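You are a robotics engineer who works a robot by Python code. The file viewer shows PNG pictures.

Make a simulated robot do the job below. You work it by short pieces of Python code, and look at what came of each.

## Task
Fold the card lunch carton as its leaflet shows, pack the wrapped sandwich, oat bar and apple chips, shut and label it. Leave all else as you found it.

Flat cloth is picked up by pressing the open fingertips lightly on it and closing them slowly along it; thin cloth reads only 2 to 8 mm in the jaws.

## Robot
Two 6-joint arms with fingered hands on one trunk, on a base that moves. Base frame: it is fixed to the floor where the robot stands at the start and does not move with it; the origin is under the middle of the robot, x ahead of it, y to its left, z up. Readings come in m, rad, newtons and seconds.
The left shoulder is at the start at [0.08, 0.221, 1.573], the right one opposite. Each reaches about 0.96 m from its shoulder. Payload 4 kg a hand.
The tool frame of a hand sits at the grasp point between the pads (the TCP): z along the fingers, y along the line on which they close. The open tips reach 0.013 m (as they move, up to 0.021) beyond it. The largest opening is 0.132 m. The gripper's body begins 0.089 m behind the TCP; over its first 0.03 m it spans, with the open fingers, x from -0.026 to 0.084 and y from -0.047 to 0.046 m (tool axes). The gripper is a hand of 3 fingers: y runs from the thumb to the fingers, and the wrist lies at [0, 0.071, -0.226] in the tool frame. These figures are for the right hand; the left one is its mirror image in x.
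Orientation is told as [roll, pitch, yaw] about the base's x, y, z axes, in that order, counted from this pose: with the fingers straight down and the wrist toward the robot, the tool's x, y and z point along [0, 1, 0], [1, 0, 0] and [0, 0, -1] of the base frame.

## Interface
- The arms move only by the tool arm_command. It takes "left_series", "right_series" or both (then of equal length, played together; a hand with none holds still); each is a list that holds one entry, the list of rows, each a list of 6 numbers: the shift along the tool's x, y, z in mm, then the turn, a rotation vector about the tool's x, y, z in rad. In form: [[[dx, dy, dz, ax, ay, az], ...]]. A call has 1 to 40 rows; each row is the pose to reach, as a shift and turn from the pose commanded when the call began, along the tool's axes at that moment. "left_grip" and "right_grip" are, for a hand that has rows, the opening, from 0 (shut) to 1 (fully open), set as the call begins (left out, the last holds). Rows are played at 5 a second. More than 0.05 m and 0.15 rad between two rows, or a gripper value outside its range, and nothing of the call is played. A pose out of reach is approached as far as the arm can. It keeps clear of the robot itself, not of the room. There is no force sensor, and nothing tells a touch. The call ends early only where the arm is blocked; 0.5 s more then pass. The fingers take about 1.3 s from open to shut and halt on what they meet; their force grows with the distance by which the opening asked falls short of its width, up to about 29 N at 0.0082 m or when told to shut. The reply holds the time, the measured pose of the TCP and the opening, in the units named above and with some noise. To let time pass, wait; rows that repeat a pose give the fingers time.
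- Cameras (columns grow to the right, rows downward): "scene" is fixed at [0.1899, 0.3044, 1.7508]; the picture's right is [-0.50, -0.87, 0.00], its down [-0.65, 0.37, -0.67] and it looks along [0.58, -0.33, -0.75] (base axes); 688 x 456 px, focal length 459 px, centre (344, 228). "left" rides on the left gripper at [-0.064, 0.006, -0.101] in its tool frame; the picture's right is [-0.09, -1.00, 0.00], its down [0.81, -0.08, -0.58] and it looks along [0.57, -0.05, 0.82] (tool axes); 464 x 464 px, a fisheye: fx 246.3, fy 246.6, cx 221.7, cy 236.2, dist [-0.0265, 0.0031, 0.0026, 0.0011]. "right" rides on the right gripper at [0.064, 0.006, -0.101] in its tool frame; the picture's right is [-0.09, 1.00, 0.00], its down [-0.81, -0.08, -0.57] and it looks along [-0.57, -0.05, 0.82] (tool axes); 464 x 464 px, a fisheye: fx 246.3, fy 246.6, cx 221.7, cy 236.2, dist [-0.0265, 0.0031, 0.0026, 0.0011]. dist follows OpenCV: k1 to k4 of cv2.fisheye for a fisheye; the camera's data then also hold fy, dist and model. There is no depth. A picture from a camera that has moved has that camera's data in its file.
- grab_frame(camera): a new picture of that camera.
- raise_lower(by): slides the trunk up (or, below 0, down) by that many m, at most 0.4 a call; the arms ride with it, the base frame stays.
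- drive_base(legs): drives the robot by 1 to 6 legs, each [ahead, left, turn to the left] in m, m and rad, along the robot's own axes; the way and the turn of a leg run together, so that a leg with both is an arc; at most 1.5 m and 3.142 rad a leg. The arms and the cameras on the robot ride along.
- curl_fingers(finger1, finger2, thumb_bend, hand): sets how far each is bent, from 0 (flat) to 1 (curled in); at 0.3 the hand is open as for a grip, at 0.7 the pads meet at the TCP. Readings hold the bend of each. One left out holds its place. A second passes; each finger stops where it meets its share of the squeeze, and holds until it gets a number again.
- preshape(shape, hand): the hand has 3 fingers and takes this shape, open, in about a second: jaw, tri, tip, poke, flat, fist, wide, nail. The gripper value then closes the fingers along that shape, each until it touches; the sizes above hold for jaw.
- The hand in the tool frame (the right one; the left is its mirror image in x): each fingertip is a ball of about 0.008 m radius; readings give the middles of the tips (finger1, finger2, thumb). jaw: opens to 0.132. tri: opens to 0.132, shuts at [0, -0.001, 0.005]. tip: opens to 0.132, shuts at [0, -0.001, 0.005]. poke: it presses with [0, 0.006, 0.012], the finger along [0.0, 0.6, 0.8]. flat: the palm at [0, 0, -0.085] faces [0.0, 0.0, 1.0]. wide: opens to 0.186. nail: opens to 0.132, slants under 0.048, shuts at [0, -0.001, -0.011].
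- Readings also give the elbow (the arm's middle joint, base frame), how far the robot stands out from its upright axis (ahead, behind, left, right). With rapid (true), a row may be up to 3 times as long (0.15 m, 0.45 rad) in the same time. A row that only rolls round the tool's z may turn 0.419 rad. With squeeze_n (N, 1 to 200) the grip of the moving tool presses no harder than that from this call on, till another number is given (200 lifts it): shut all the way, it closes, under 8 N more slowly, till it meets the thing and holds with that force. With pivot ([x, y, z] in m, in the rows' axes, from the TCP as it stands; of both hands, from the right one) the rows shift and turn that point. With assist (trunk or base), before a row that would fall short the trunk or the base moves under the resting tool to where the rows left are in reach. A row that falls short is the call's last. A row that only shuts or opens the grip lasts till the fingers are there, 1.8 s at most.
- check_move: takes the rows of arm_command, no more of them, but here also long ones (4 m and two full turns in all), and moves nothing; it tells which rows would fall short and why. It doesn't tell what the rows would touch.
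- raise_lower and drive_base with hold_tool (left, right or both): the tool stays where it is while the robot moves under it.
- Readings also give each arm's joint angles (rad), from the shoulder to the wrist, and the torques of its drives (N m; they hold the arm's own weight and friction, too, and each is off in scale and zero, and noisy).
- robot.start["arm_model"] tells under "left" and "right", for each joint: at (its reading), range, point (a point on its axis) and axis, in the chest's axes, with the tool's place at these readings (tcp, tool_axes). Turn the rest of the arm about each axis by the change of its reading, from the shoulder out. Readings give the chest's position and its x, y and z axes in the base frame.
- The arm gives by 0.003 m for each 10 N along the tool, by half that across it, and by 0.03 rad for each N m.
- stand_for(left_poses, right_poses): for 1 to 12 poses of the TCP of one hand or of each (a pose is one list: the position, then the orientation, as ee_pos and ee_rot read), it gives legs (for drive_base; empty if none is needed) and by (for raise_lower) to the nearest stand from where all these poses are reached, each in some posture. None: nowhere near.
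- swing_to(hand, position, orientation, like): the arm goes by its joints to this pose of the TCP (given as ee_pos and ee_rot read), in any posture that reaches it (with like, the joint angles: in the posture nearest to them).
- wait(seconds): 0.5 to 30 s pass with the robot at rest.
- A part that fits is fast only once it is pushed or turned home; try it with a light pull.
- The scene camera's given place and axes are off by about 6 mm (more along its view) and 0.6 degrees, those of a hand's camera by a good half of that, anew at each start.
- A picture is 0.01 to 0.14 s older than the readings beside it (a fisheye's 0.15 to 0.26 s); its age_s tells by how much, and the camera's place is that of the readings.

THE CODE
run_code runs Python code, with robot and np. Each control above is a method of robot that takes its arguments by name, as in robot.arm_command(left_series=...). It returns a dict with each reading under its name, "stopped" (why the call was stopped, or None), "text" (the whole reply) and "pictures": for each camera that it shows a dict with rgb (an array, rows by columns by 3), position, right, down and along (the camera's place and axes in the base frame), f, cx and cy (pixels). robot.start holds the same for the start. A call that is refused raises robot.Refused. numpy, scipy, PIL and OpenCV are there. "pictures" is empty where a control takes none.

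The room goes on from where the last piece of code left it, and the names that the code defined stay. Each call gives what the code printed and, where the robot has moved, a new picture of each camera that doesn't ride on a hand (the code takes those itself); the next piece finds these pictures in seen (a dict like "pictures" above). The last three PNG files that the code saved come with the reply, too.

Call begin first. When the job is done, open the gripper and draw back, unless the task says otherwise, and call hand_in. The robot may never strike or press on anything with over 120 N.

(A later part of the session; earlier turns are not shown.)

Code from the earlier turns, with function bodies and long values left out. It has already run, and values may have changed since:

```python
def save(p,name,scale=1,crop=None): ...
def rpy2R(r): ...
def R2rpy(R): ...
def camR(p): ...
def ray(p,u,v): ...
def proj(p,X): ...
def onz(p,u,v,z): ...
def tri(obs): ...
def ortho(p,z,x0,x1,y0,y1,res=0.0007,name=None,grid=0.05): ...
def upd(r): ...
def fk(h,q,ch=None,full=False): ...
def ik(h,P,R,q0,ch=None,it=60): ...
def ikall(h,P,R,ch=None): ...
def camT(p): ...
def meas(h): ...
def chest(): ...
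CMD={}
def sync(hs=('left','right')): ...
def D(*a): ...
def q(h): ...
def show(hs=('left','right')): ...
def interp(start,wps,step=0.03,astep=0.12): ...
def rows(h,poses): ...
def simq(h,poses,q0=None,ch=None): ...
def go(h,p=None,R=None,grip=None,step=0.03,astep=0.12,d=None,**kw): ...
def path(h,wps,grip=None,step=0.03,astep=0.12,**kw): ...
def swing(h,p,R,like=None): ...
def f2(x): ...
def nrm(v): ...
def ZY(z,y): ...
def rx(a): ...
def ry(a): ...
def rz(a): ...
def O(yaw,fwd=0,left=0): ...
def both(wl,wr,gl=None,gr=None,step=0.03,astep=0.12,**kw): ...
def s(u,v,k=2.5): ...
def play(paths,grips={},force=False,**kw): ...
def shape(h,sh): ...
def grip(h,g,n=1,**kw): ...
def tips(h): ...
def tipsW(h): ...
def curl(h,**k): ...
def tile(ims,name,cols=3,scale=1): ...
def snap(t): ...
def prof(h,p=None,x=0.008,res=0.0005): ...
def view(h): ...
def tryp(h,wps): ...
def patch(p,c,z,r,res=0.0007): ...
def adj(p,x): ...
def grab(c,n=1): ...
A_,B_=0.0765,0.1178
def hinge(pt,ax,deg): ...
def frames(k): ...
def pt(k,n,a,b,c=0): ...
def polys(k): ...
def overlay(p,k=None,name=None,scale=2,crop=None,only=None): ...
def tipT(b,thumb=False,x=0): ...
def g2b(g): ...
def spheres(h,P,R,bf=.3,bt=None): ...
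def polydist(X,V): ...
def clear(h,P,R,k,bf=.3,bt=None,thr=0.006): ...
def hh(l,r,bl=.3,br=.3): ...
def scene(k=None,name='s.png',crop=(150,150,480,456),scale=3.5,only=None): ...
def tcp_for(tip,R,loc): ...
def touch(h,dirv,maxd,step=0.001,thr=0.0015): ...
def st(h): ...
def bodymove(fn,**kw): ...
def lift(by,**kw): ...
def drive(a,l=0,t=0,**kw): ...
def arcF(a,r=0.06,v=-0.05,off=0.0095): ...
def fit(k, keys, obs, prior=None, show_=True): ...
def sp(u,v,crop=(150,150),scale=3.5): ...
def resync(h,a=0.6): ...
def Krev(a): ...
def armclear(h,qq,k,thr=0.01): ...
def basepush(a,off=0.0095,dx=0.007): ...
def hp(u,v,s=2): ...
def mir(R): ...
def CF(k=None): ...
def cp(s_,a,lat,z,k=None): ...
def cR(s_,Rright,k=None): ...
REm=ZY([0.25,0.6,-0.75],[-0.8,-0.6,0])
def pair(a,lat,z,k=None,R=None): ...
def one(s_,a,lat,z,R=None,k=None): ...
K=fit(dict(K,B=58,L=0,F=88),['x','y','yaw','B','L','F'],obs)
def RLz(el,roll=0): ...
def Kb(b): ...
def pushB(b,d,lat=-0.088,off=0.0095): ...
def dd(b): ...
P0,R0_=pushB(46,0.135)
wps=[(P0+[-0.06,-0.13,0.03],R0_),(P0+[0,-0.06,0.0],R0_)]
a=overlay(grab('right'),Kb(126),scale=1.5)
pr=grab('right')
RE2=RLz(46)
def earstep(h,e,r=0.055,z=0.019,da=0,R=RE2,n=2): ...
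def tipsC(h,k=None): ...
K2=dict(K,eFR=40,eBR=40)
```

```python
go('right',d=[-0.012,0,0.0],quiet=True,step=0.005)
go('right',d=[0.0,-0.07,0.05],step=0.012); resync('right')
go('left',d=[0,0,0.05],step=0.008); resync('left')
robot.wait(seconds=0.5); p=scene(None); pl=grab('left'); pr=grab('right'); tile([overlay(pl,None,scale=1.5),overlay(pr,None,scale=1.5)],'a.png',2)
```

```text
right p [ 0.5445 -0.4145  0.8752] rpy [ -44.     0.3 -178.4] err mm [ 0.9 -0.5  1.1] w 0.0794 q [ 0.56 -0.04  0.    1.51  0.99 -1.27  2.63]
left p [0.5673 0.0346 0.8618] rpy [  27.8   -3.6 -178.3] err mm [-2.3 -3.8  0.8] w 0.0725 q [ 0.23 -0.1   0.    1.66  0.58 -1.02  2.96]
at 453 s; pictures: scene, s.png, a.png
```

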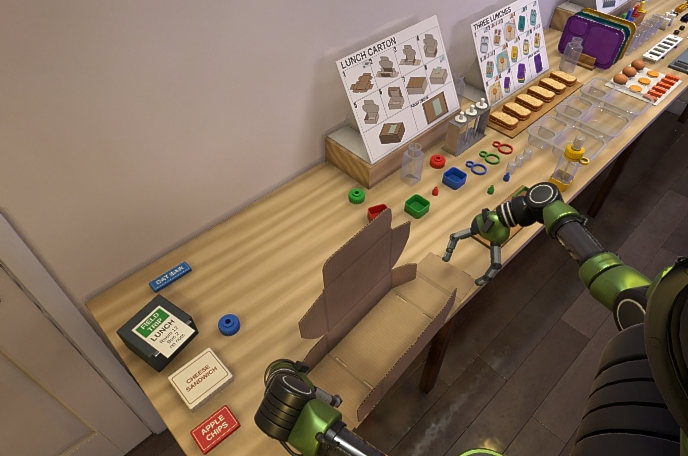

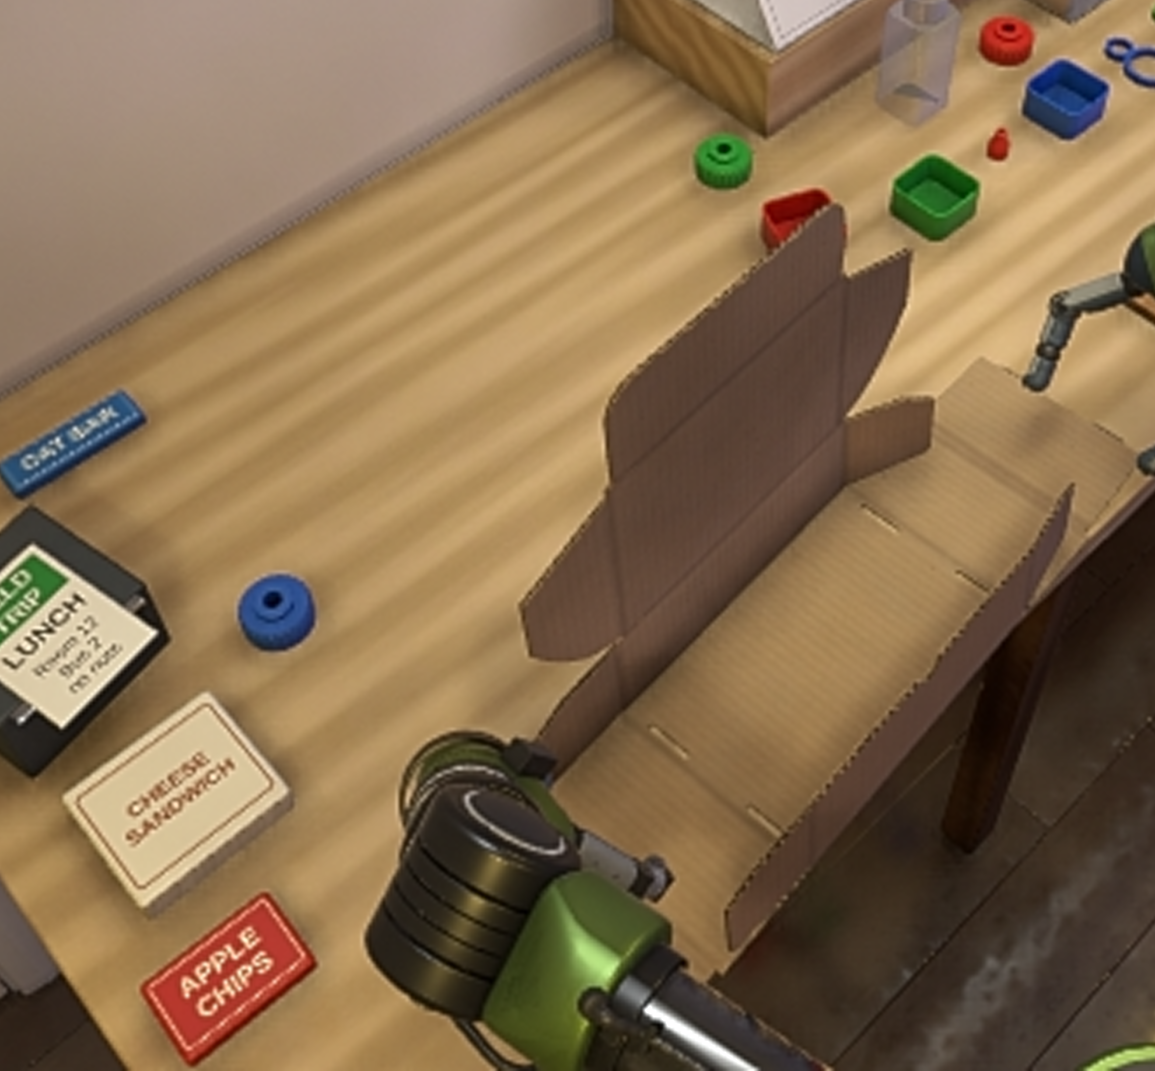

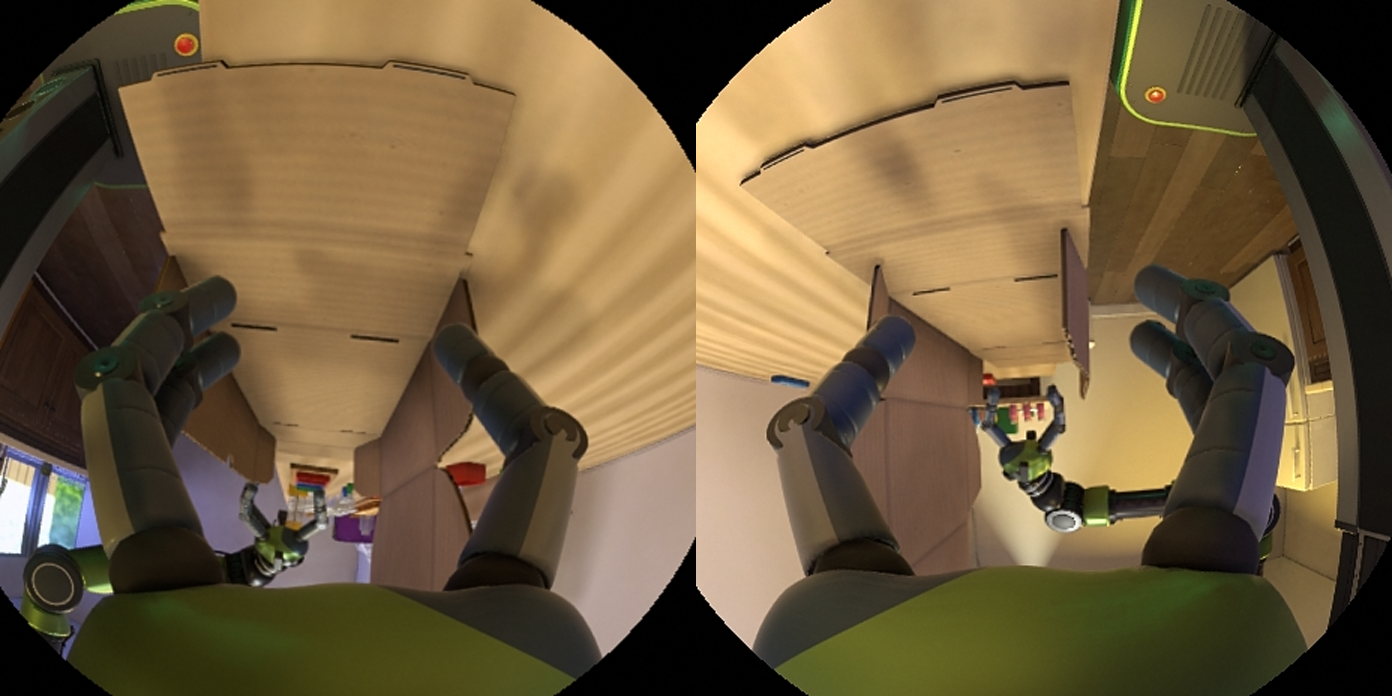

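```python
def hl(u,v): return hp(u,v,1.5)
def hr(u,v): return hp(u-696,v,1.5)
obs=[(p,'base',(.0415,.1113),sp(669,742)),(p,'base',(-.039,.1113),sp(764,820)),(p,'base',(.0415,-.1113),sp(879,518)),(p,'L',(A_+.229,.1065),sp(609,490)),(p,'L',(A_+.229,-.1065),sp(845,278)),(p,'L',(A_+.0795,.1065),sp(622,640)),
(p,'eBR',(A_+.003,-.186),sp(932,445)),(p,'eBR',(A_+.061,-.186),sp(933,400)),(p,'eFR',(-A_-.061,-.186),sp(1073,486)),(p,'eFL',(-A_-.061,.186),sp(725,912)),
(pl,'bL',(-.0715,B_+.163),hl(119,88)),(pl,'bL',(.0715,B_+.163),hl(516,95)),(pr,'bR',(.0715,-B_-.163),hr(741,183)),(pr,'bR',(-.0715,-B_-.163),hr(1068,82)),(pr,'eBR',(A_+.003,-.186),hr(877,265)),(pr,'eFR',(-A_-.003,-.186),hr(1064,229))]
K=fit(dict(K,eBR=25,eFR=15),['x','y','yaw','B','L','F','eBR','eFR'],obs)
def RH_(el): 
    g_=np.degrees(np.arctan(0.012*np.cos(np.radians(el))/0.11)); return ry(g_)@RLz(el)
ch=chest()
for dz in (0,0.05):
  for el in (55,62,70):
    P_,R_=one(1,0,0.0,0.015,RH_(el)); print(dz,el,[f2(x) for x in ikall('left',P_,R_,(ch[0]+[0,0,dz],ch[1]))],clear('left',P_,R_,K,.41))
```

```text
{'x': 0.5666, 'y': -0.1728, 'yaw': 5.592, 'B': 84.4836, 'L': 4.1082, 'F': 95.0799, 'eBR': 23.1372, 'eFR': 9.3422} res [-0.2  0.5  0.8  1.4 -0.3  0.7 -0.5  1.1  0.2 -0.9 -0.5 -1.  -1.4  1.4 -0.9 -0.8 -0.1 -0.3  1.6  0.9 -1.4 -1.   2.5 -1.7  0.3 -2.1 -0.6 -2.   0.4 -1.9 -0.4
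 -4.3]
0 55 [[-0.32, -0.05, 0.0, 1.43, 0.3, -0.57, -2.66], [-0.32, -0.05, 0.0, 1.43, -2.85, 0.57, 0.48]] {'base': ('thtip', 0), 'F': ('f2p', 4), 'table': ('thtip', 0)}
0 62 [[-0.38, -0.04, 0.0, 1.46, 0.06, -0.64, -2.5]] {'base': ('thtip', 0), 'F': ('f2p', 3), 'table': ('thtip', 0)}
0 70 [[-0.46, -0.01, 0.0, 1.47, -0.15, -0.73, -2.38]] {'base': ('thtip', 0), 'F': ('f2p', 3), 'table': ('thtip', 1)}
0.05 55 [[-0.32, 0.0, 0.0, 1.21, 0.4, -0.42, -2.77], [-0.32, 0.0, 0.0, 1.21, -2.75, 0.42, 0.37]] {'base': ('thtip', 0), 'F': ('f2p', 4), 'table': ('thtip', 0)}
0.05 62 [[-0.38, 0.01, 0.0, 1.25, 0.08, -0.48, -2.52]] {'base': ('thtip', 0), 'F': ('f2p', 3), 'table': ('thtip', 0)}
0.05 70 [[-0.46, 0.03, 0.0, 1.26, -0.19, -0.58, -2.34]] {'base': ('thtip', 0), 'F': ('f2p', 3), 'table': ('thtip', 1)}
at 453 s; pictures: none, as the robot has not moved
```

```python
def RN(s_,fwd=20,k=None):   # holder orientation, thumb and near finger level
    R=rx(np.degrees(np.arctan(0.012*np.sin(np.radians(fwd))/0.15)))@O(-90,fwd)
    return cR(s_,R,k)
def chk(h,wps,k=None,bf=.3,bt=None,thr=0.004):
    k=k or K; Pp=interp(CMD[h],wps,0.015); Q,e=simq(h,Pp); out={}
    for (P_,R_),qq in zip(Pp,Q):
        for n,v in list(clear(h,P_,R_,k,bf,bt,thr).items())+list(armclear(h,qq,k,thr).items()):
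            if n not in out or v[1]<out[n][1]: out[n]=v
    print(h,'ik',round(e,4),Q[-1].round(2),'min q2',Q[:,1].min().round(2),out); return e
print(tipT(.3,True)@RN(1).T, tipT(.3,False,0.012)@RN(1).T, tipT(.3,False,-0.012)@RN(1).T)
wps=[(cp(1,-0.02,0.25,0.11),cR(1,REm)),(cp(1,-0.04,0.20,0.14),RN(1,30)),(cp(1,-0.04,0.03,0.13),RN(1)),(cp(1,-0.008,0.03,0.035),RN(1))]
chk('left',wps)
```

```text
[ 0.0088 -0.0741 -0.0022] [-0.0169  0.0729 -0.0104] [ 0.0055  0.0754 -0.0022]
left ik 0.0 [-0.42 -0.12  0.    1.62  0.6  -0.93  1.74] min q2 -0.43 {}
at 453 s; pictures: none, as the robot has not moved
```

```python
def RN(s_,fwd=20,k=None):
    R=rx(-np.degrees(np.arctan(0.012*np.sin(np.radians(fwd))/0.15)))@O(-90,fwd)
    return cR(s_,R,k)
wps=[(cp(1,0.02,0.27,0.11),cR(1,REm)),(cp(1,0.02,0.28,0.13),RN(1,25)),(cp(1,-0.02,0.16,0.13),RN(1)),(cp(1,-0.03,0.03,0.12),RN(1)),(cp(1,-0.008,0.03,0.035),RN(1))]
chk('left',wps)
path('left',wps[:2]); path('left',wps[2:],grip=1.0); resync('left')
def press(h,P_,R_,lag=0.007):
    go(h,P_,R_,step=0.006,quiet=True)
    for i in range(4):
        e=meas(h)[0][2]-CMD[h][0][2]
        if abs(e-lag)<0.0015: break
        go(h,d=[0,0,np.clip(e-lag,-0.006,0.006)],quiet=True,step=0.004)
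    st(h)
press('left',cp(1,-0.008,0.03,0.010),RN(1),0.008)
scene(K);
```

```text
left ik 0.0 [-0.45 -0.1   0.    1.61  0.51 -0.94  1.8 ] min q2 -0.26 {}
left p [0.5569 0.1076 0.9325] rpy [-24.9  -1.8  95.7] err mm [-2.3 -0.2  1. ] w 0.0725 q [ 0.34 -0.21  0.    1.98  0.75 -1.55  1.23]
left p [ 0.556  -0.144   0.8376] rpy [-19.9  -1.7  95.6] err mm [ 0.2 -0.3  1.1] w 0.1314 q [-0.45 -0.12  0.    1.64  0.51 -0.95  1.81]
left lag [ 0.5  3.2 -7.9] tips [[0.5613, -0.0724, 0.817], [0.5384, -0.0736, 0.8092], [0.5642, -0.2211, 0.8111]] tau [ 0.77  2.42 -0.22  0.46  0.32 -0.05  0.21]
at 463 s; pictures: scene, s.png
```

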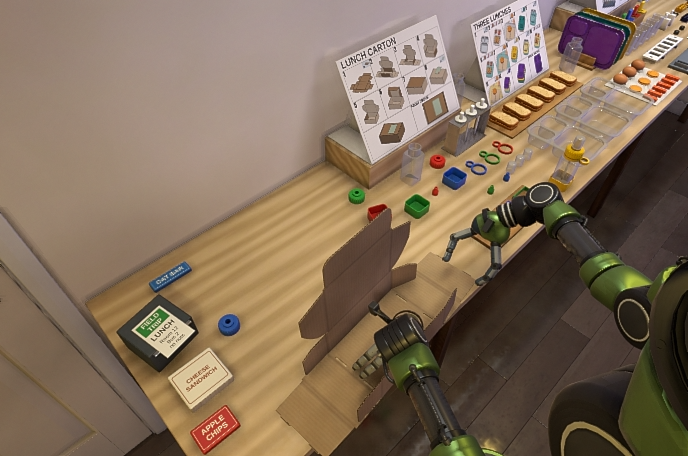

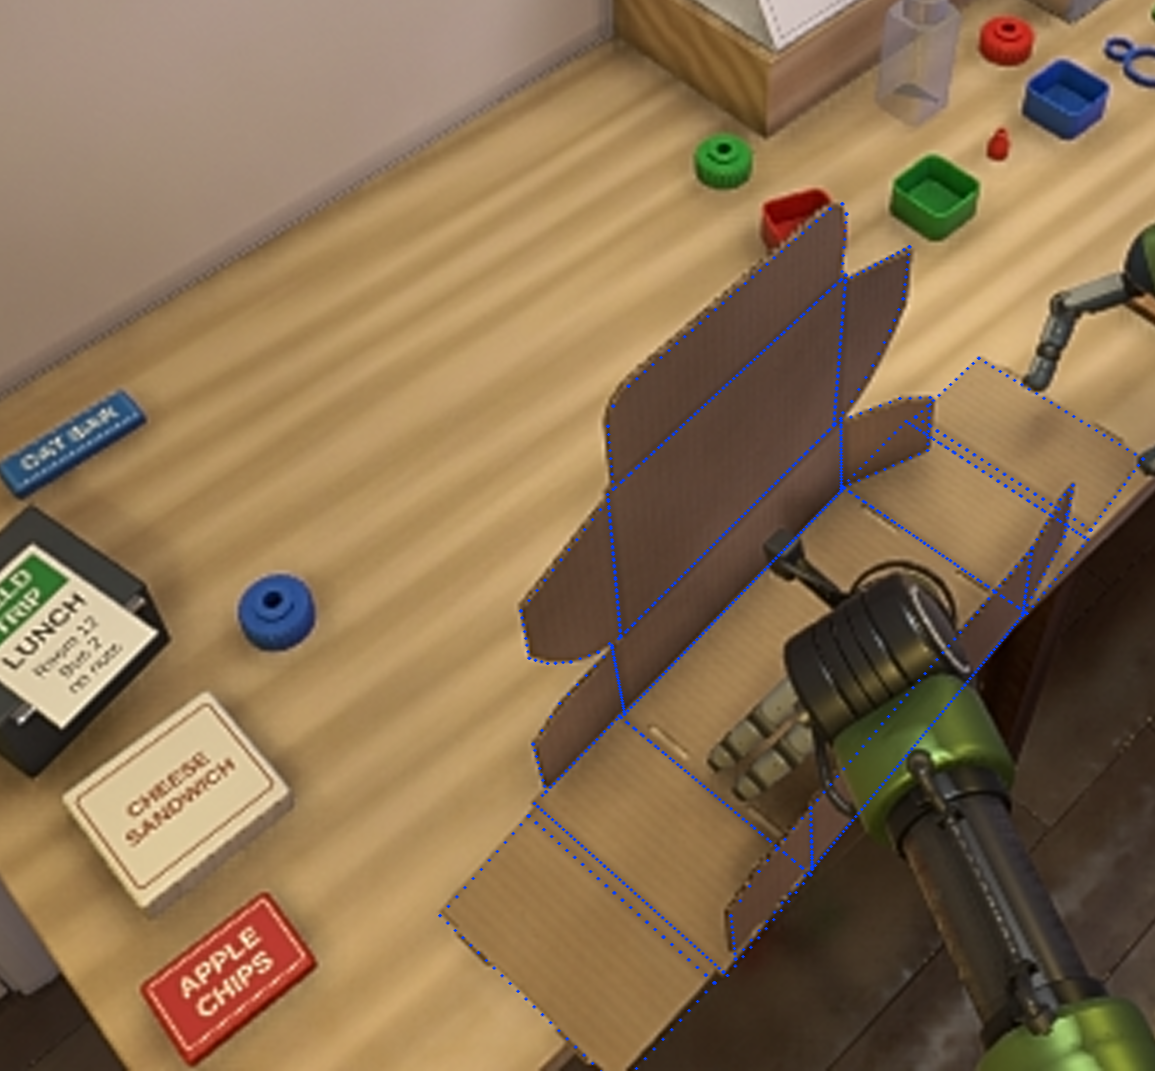

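```python
for fw in (26,29,32): print(fw,clear('left',cp(1,-0.008,0.03,0.015),RN(1,fw),dict(K,F=86),thr=0.02))
go('left',d=[0,0,0.012],step=0.005,quiet=True)
go('left',cp(1,-0.008,0.03,0.021),RN(1,30),astep=0.04,quiet=True)
press('left',cp(1,-0.008,0.03,0.008),RN(1,30),0.008)
go('right',*one(-1,0,0.24,0.055,RE2),grip=1.0); resync('right')
pr=grab('right'); overlay(pr,dict(K,F=86),'a.png',2);
```

```text
26 {'base': ('f2tip', 0), 'F': ('palm', 17), 'SL': ('f2tip', 7), 'table': ('f2tip', 1)}
29 {'base': ('f2tip', 0), 'F': ('palm', 12), 'SL': ('f2tip', 7), 'table': ('f2tip', 1)}
32 {'base': ('f2tip', 0), 'F': ('palm', 7), 'SL': ('f2tip', 7), 'table': ('f2tip', 0)}
left lag [ 0.   2.3 -7.7] tips [[0.5615, -0.0715, 0.8209], [0.5407, -0.0718, 0.8099], [0.5655, -0.22, 0.8109]] tau [ 0.87 -0.38 -0.18  0.33  0.51 -0.69  0.65]
right p [ 0.5895 -0.4116  0.8557] rpy [ -43.9    0.  -174.5] err mm [-0.5  0.  -0.8] w 0.1857 q [ 0.48  0.12  0.    1.28  1.01 -1.23  2.57]
at 467 s; pictures: scene, a.png
```

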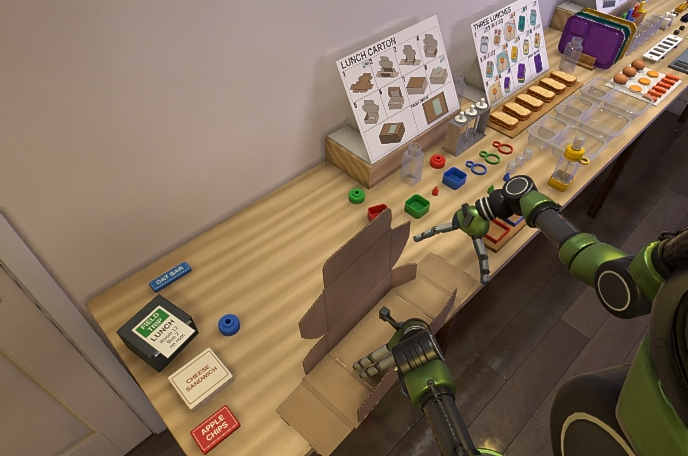

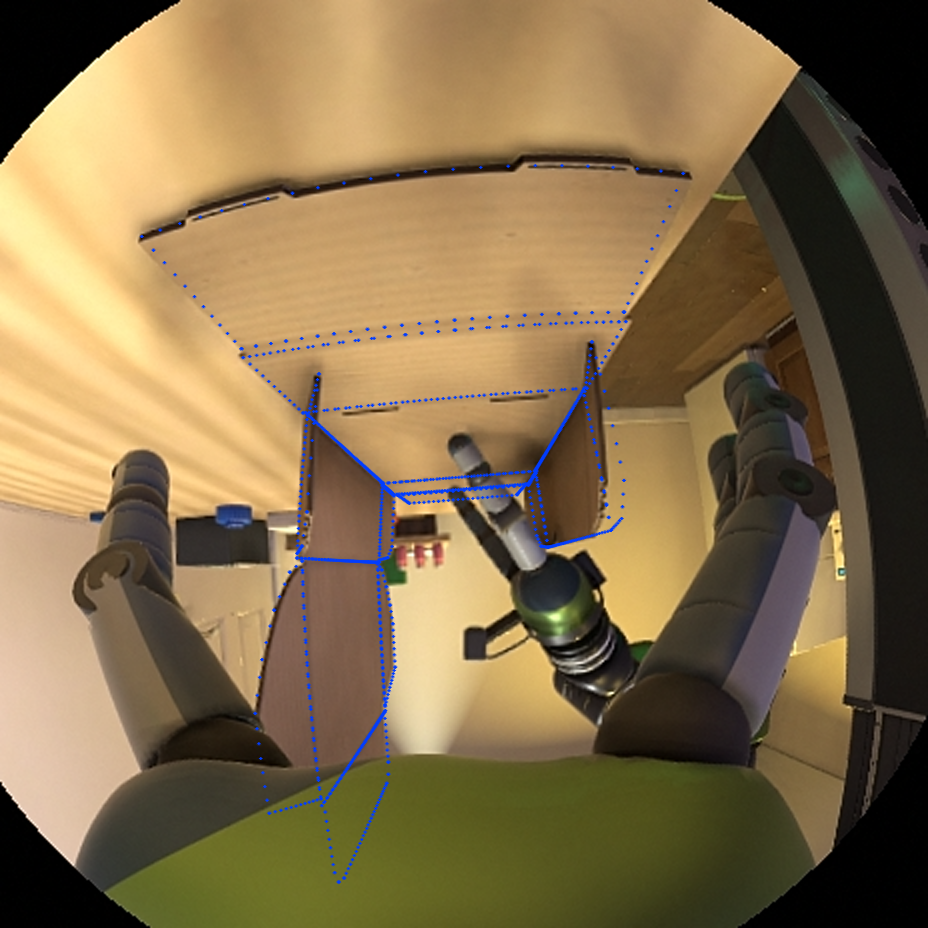

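```python
go('left',d=[0,0,0.013],step=0.005,quiet=True)
go('left',cp(1,-0.020,0.03,0.021),RN(1,30),step=0.004,quiet=True)
press('left',cp(1,-0.020,0.03,0.008),RN(1,30),0.008)
pr=grab('right'); overlay(pr,dict(K,F=86),'a.png',3,(60,60,400,340));
```

```text
left lag [ 1.   2.7 -6.6] tips [[0.5487, -0.0731, 0.819], [0.5268, -0.0732, 0.8095], [0.5515, -0.2214, 0.8119]] tau [-0.18  0.13 -0.27  1.08  0.49 -0.47  0.32]
at 471 s; pictures: scene, a.png
```

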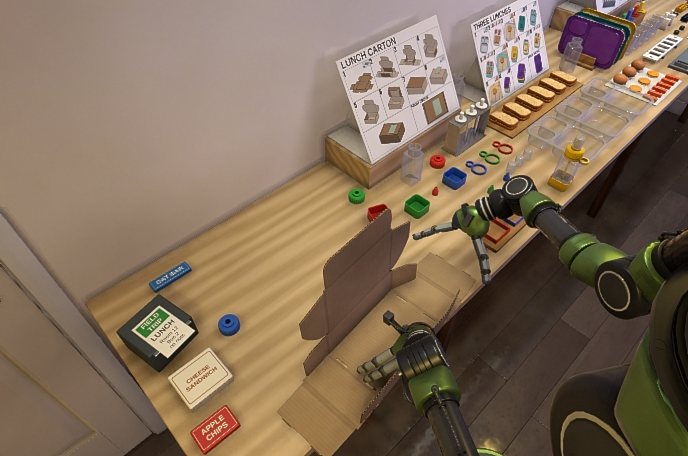

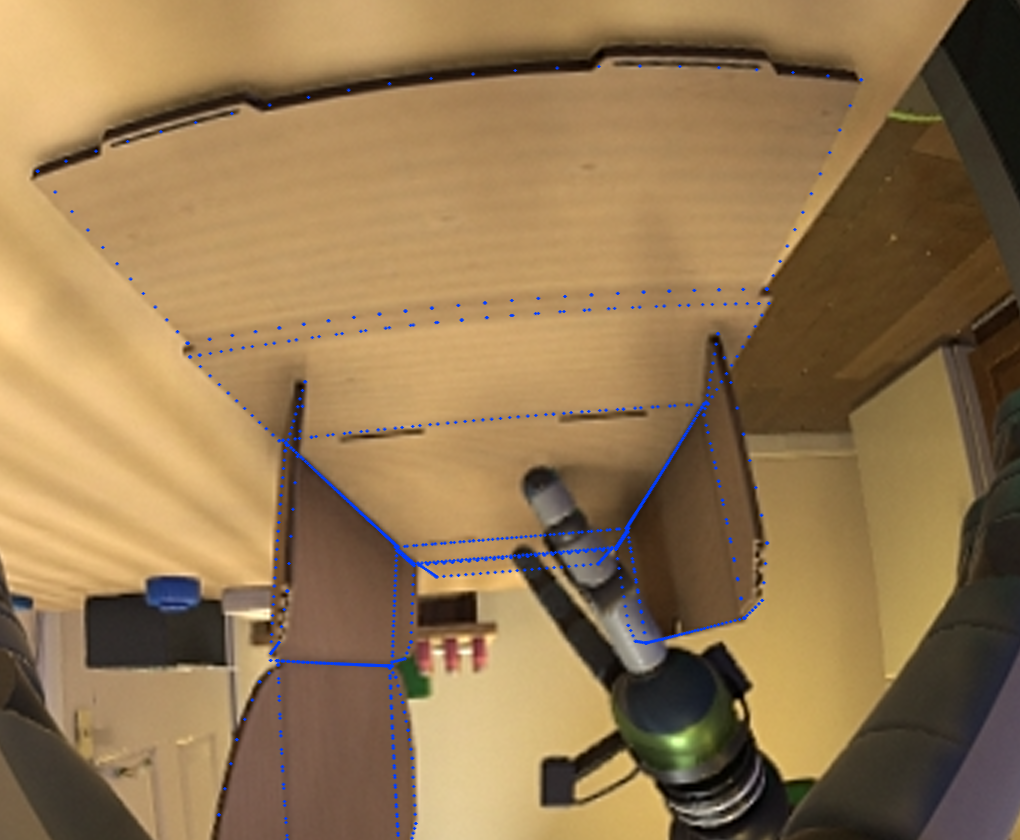

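```python
K.update(F=86)
path('right',[one(-1,0,0.215,0.04,RE2),one(-1,0,0.168,0.017,RE2)],step=0.01)
for e in (10,20,30,40,50,60,70): earstep('right',e,r=0.053)
print(tipsC('right')); K2=dict(K,eFR=75,eBR=70)
overlay(grab('right'),K2,'a.png',2); scene(K2);
```

```text
right p [ 0.5836 -0.3401  0.8198] rpy [ -43.9    0.  -174.5] err mm [ 0.7 -0.1  1.3] w 0.1859 q [ 0.32  0.05  0.    1.24  1.05 -1.04  2.56]
[[-0.0244, -0.1514, 0.011], [-0.0239, -0.134, 0.0274], [0.025, -0.1446, 0.0211]]
at 482 s; pictures: scene, a.png, s.png
```

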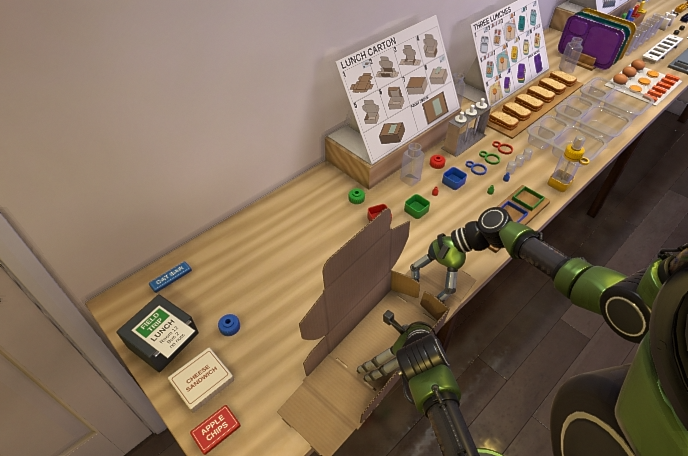

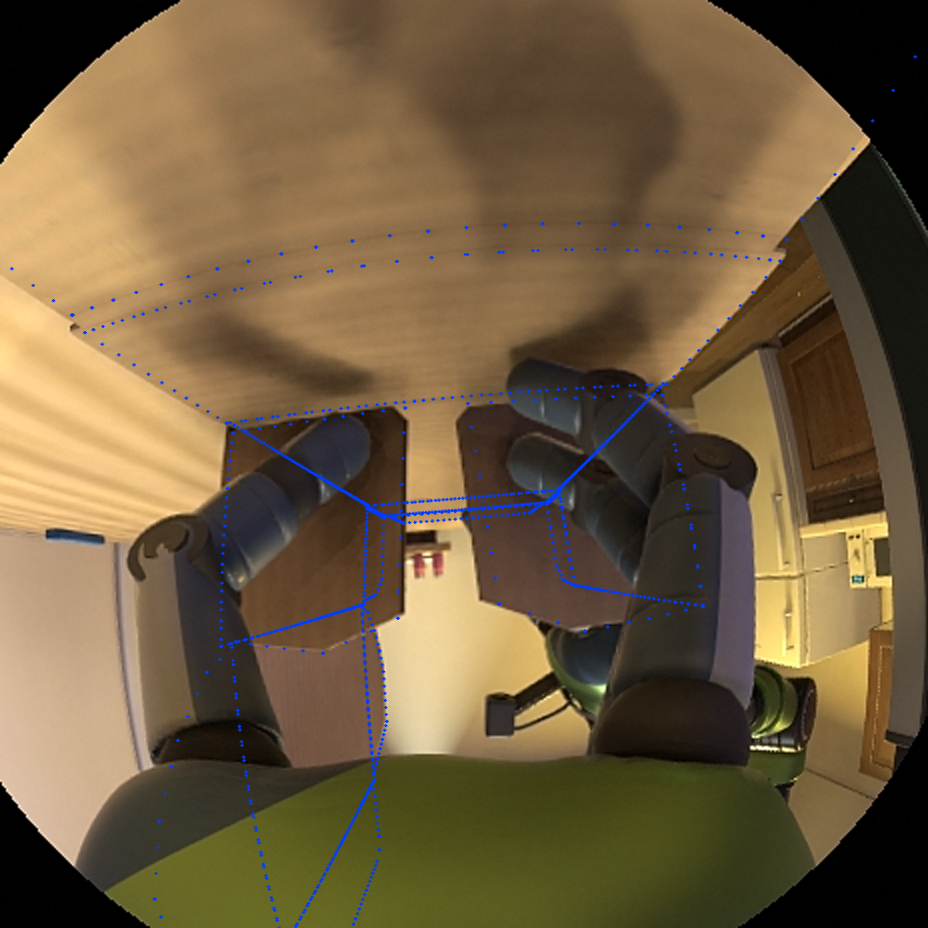

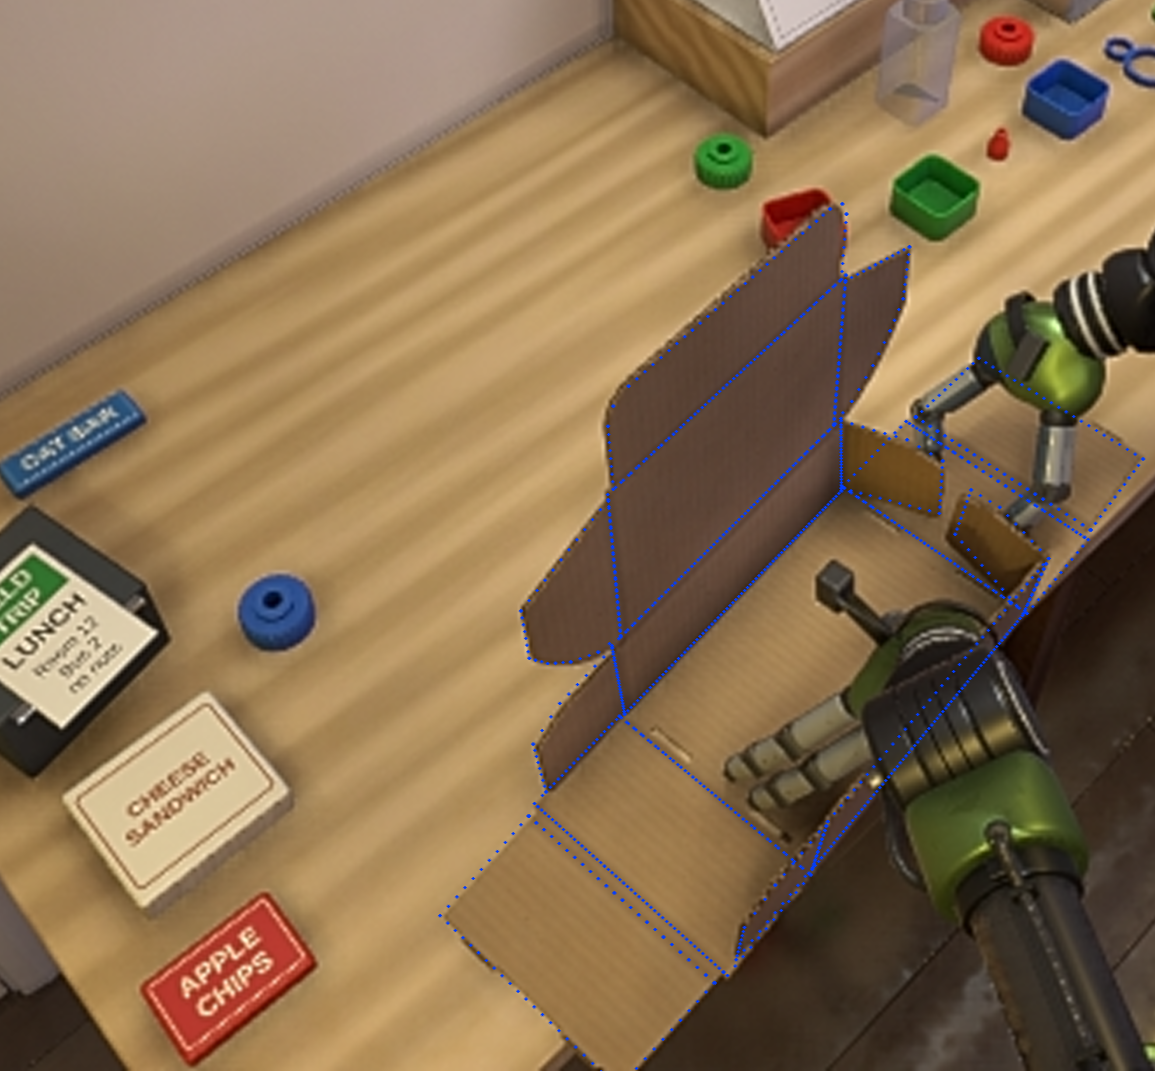

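```python
for e,da in ((80,0.002),(90,0.004),(100,0.006),(110,0.007),(120,0.007)): earstep('right',e,r=0.053,da=da)
print(tipsC('right')); K2=dict(K,eFR=122,eBR=122); robot.wait(seconds=0.7)
a=overlay(grab('right'),K2,scale=1.5); scene(K2,'b.png')
go('right',*one(-1,0.004,0.19,0.035,RE2),step=0.01); robot.wait(seconds=1)
K2=dict(K,eFR=85,eBR=85)
tile([a,overlay(grab('right'),K2,scale=1.5)],'a.png',2); scene(K2);
```

```text
[[-0.0183, -0.1057, 0.0107], [-0.0179, -0.0883, 0.0275], [0.0361, -0.0982, 0.0202]]
right p [ 0.5902 -0.3606  0.835 ] rpy [ -44.     0.1 -174.4] err mm [ 1.1  0.9 -1.5] w 0.0361 q [ 0.37  0.08  0.    1.27  1.03 -1.1   2.58]
at 491 s; pictures: scene, b.png, a.png, s.png
```

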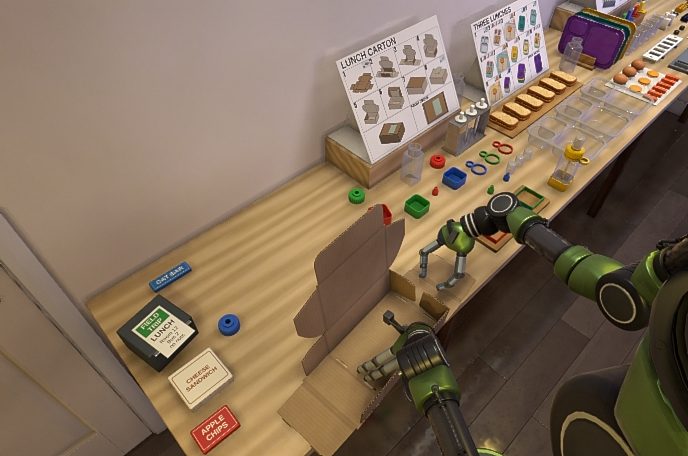

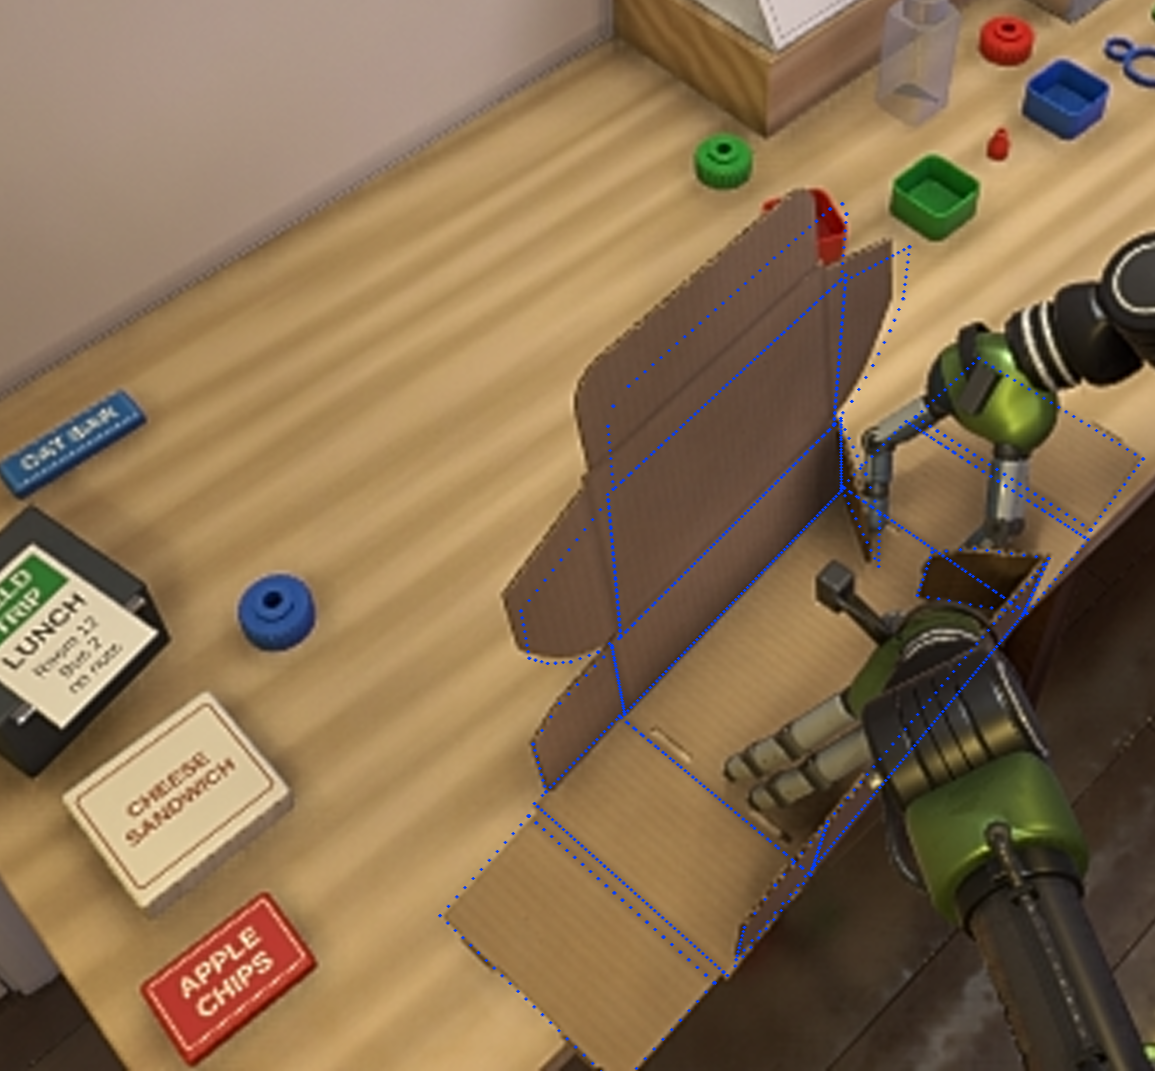

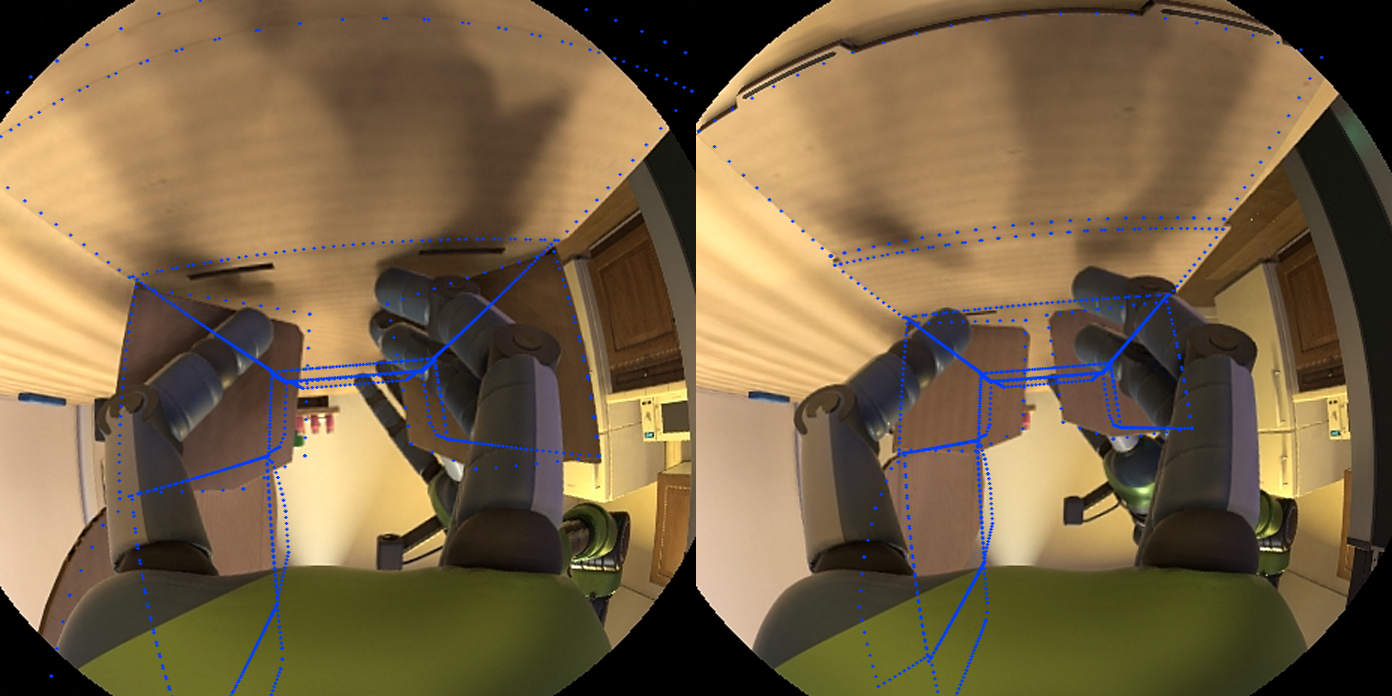

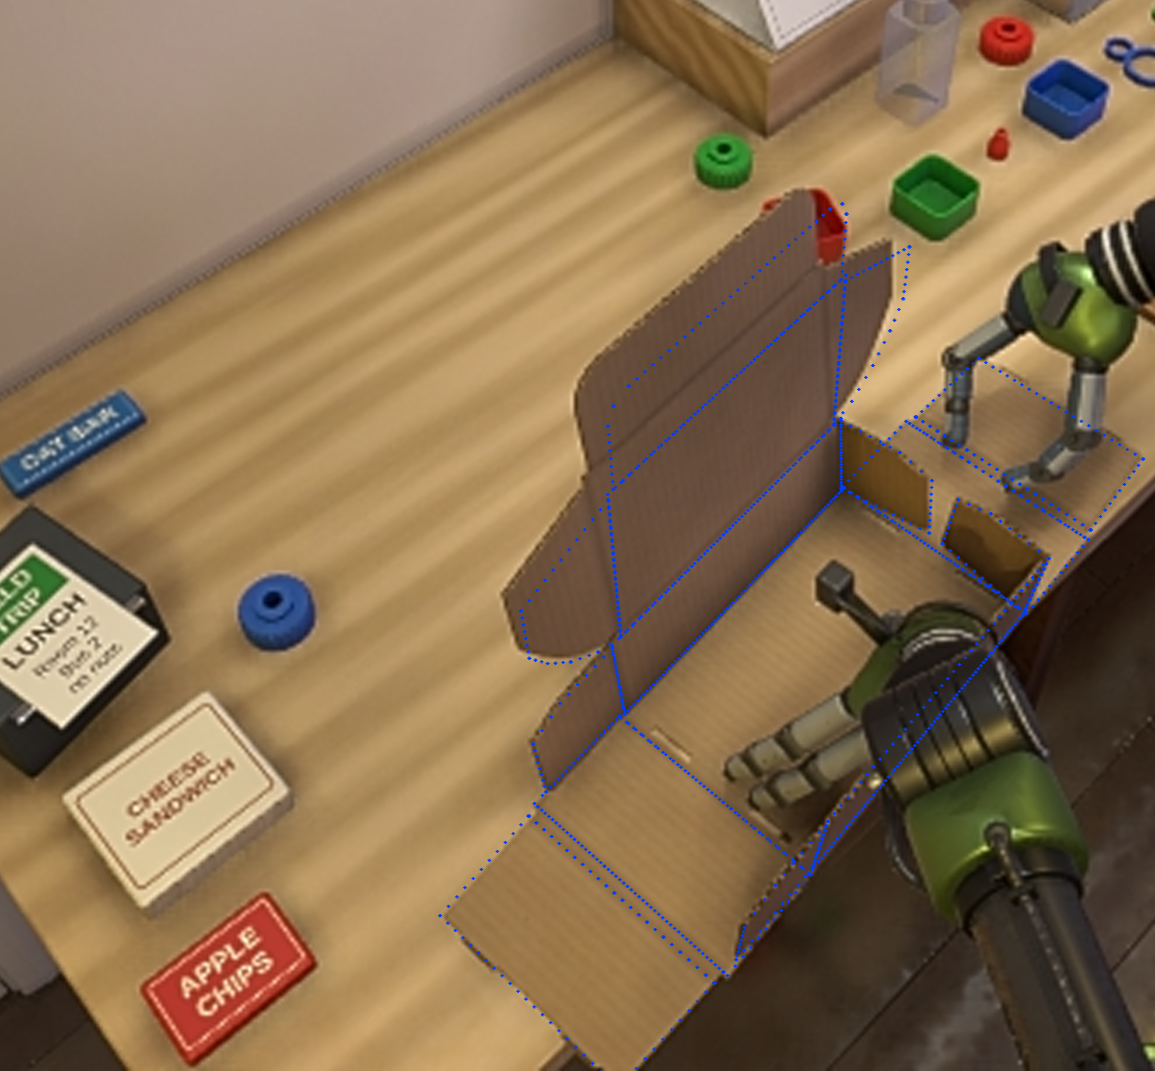

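```python
K.update(eFR=87,eBR=85,B=81)
shape('right','jaw'); curl('right',finger1=0.15,finger2=0.15,thumb_bend=0.5)
Rk=cR(-1,ry(12)@RLz(58)); th=tipT(0.5,True)
wps=[(tcp_for(cp(-1,0.075,0.24,0.06),Rk,th),Rk),(tcp_for(cp(-1,0.097,0.24,0.04),Rk,th),Rk),(tcp_for(cp(-1,0.097,0.24,0.02),Rk,th),Rk)]
chk('right',wps,bf=.15,bt=.5); path('right',wps,step=0.015); resync('right')
touch('right',[0,0,-1],0.02,step=0.0015,thr=0.002)
go('left',d=[0,0,0.004],quiet=True)
go('right',d=[-0.040,-0.002,0],step=0.004); print(tipsW('right'))
scene(dict(K,yaw=0,x=0.564,y=-0.175));
```

```text
right ik 0.0 [ 0.31  0.34  0.    1.03  0.69 -1.11  2.76] min q2 0.11 {}
right p [ 0.6471 -0.4086  0.834 ] rpy [ -32.1  -12.2 -174.5] err mm [ 0.4  0.1 -0.2] w 0.1174 q [ 0.31  0.32  0.    1.05  0.68 -1.12  2.76]
touch right after 0.0135 lag 0.0025 tcp [ 0.6485 -0.4115  0.823 ] tips [[0.5614, -0.4324, 0.8373], [0.5622, -0.4109, 0.8486], [0.6883, -0.4057, 0.8113]] dtau [-0.2 -2.1 -0.3 -1.9 -0.8  0.2 -0.2]
right p [ 0.6117 -0.4126  0.8248] rpy [ -31.7  -11.2 -174.6] err mm [ 4.8 -2.   4.2] w 0.1092 q [ 0.35  0.22  0.    1.17  0.7  -1.14  2.73]
[[ 0.5245 -0.4333  0.8388]
 [ 0.5253 -0.4118  0.8501]
 [ 0.643  -0.4058  0.8122]]
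at 506 s; pictures: scene, s.png
```

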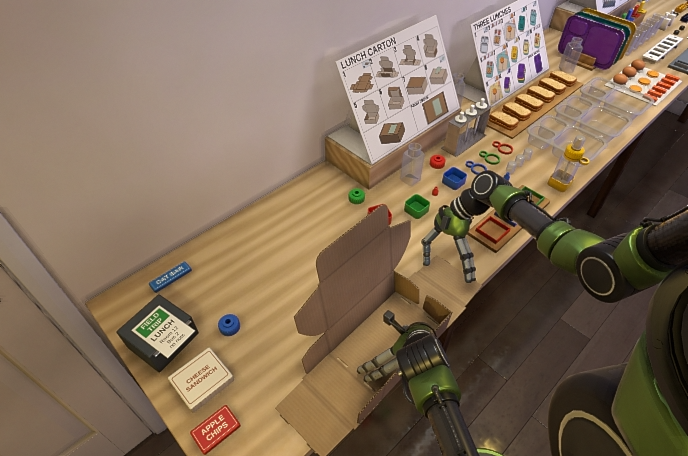

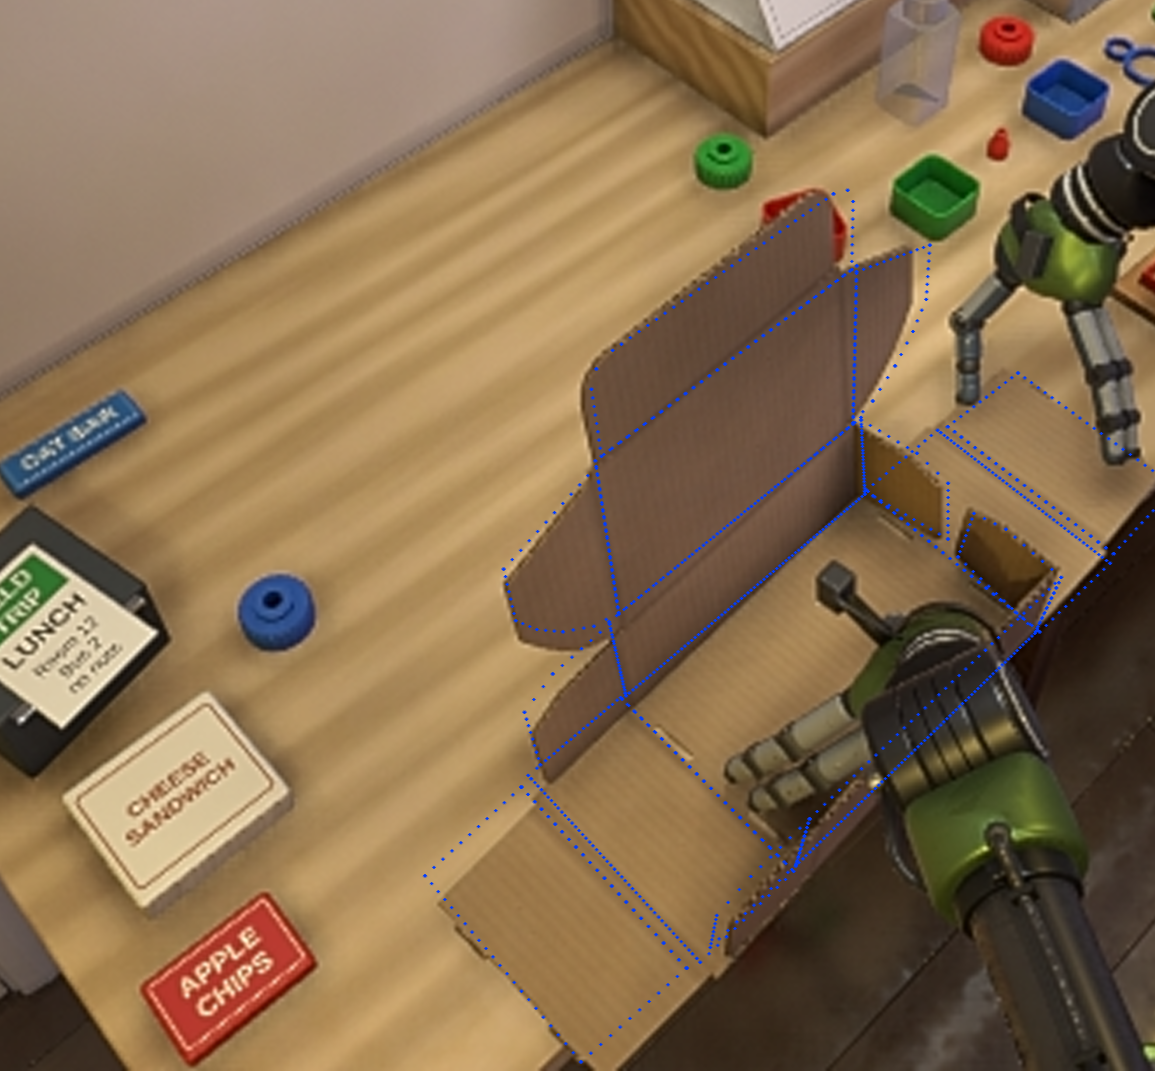

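```python
go('right',d=[0.004,0,0.05],step=0.01,quiet=True); resync('right')
go('left',d=[0.004,0,0.012],step=0.004,quiet=True)
path('left',[(cp(1,-0.015,0.03,0.06),RN(1,22)),(cp(1,-0.03,0.03,0.12),RN(1)),(cp(1,-0.02,0.16,0.13),RN(1)),(cp(1,0.02,0.28,0.13),RN(1,25)),(cp(1,0.02,0.27,0.11),cR(1,REm)),one(1,0,0.25,0.08,RE2)],step=0.02); resync('left')
shape('left','wide')
p=scene(None); pl=grab('left'); pr=grab('right'); tile([overlay(pl,None,scale=1.5),overlay(pr,None,scale=1.5)],'a.png',2)
```

```text
left p [0.5417 0.0747 0.8823] rpy [  44.2   -0.1 -174.2] err mm [-0.5 -1.3  0.8] w 0.1308 q [ 0.53 -0.13  0.    1.62  0.97 -1.16  2.75]
at 518 s; pictures: scene, s.png, a.png
```

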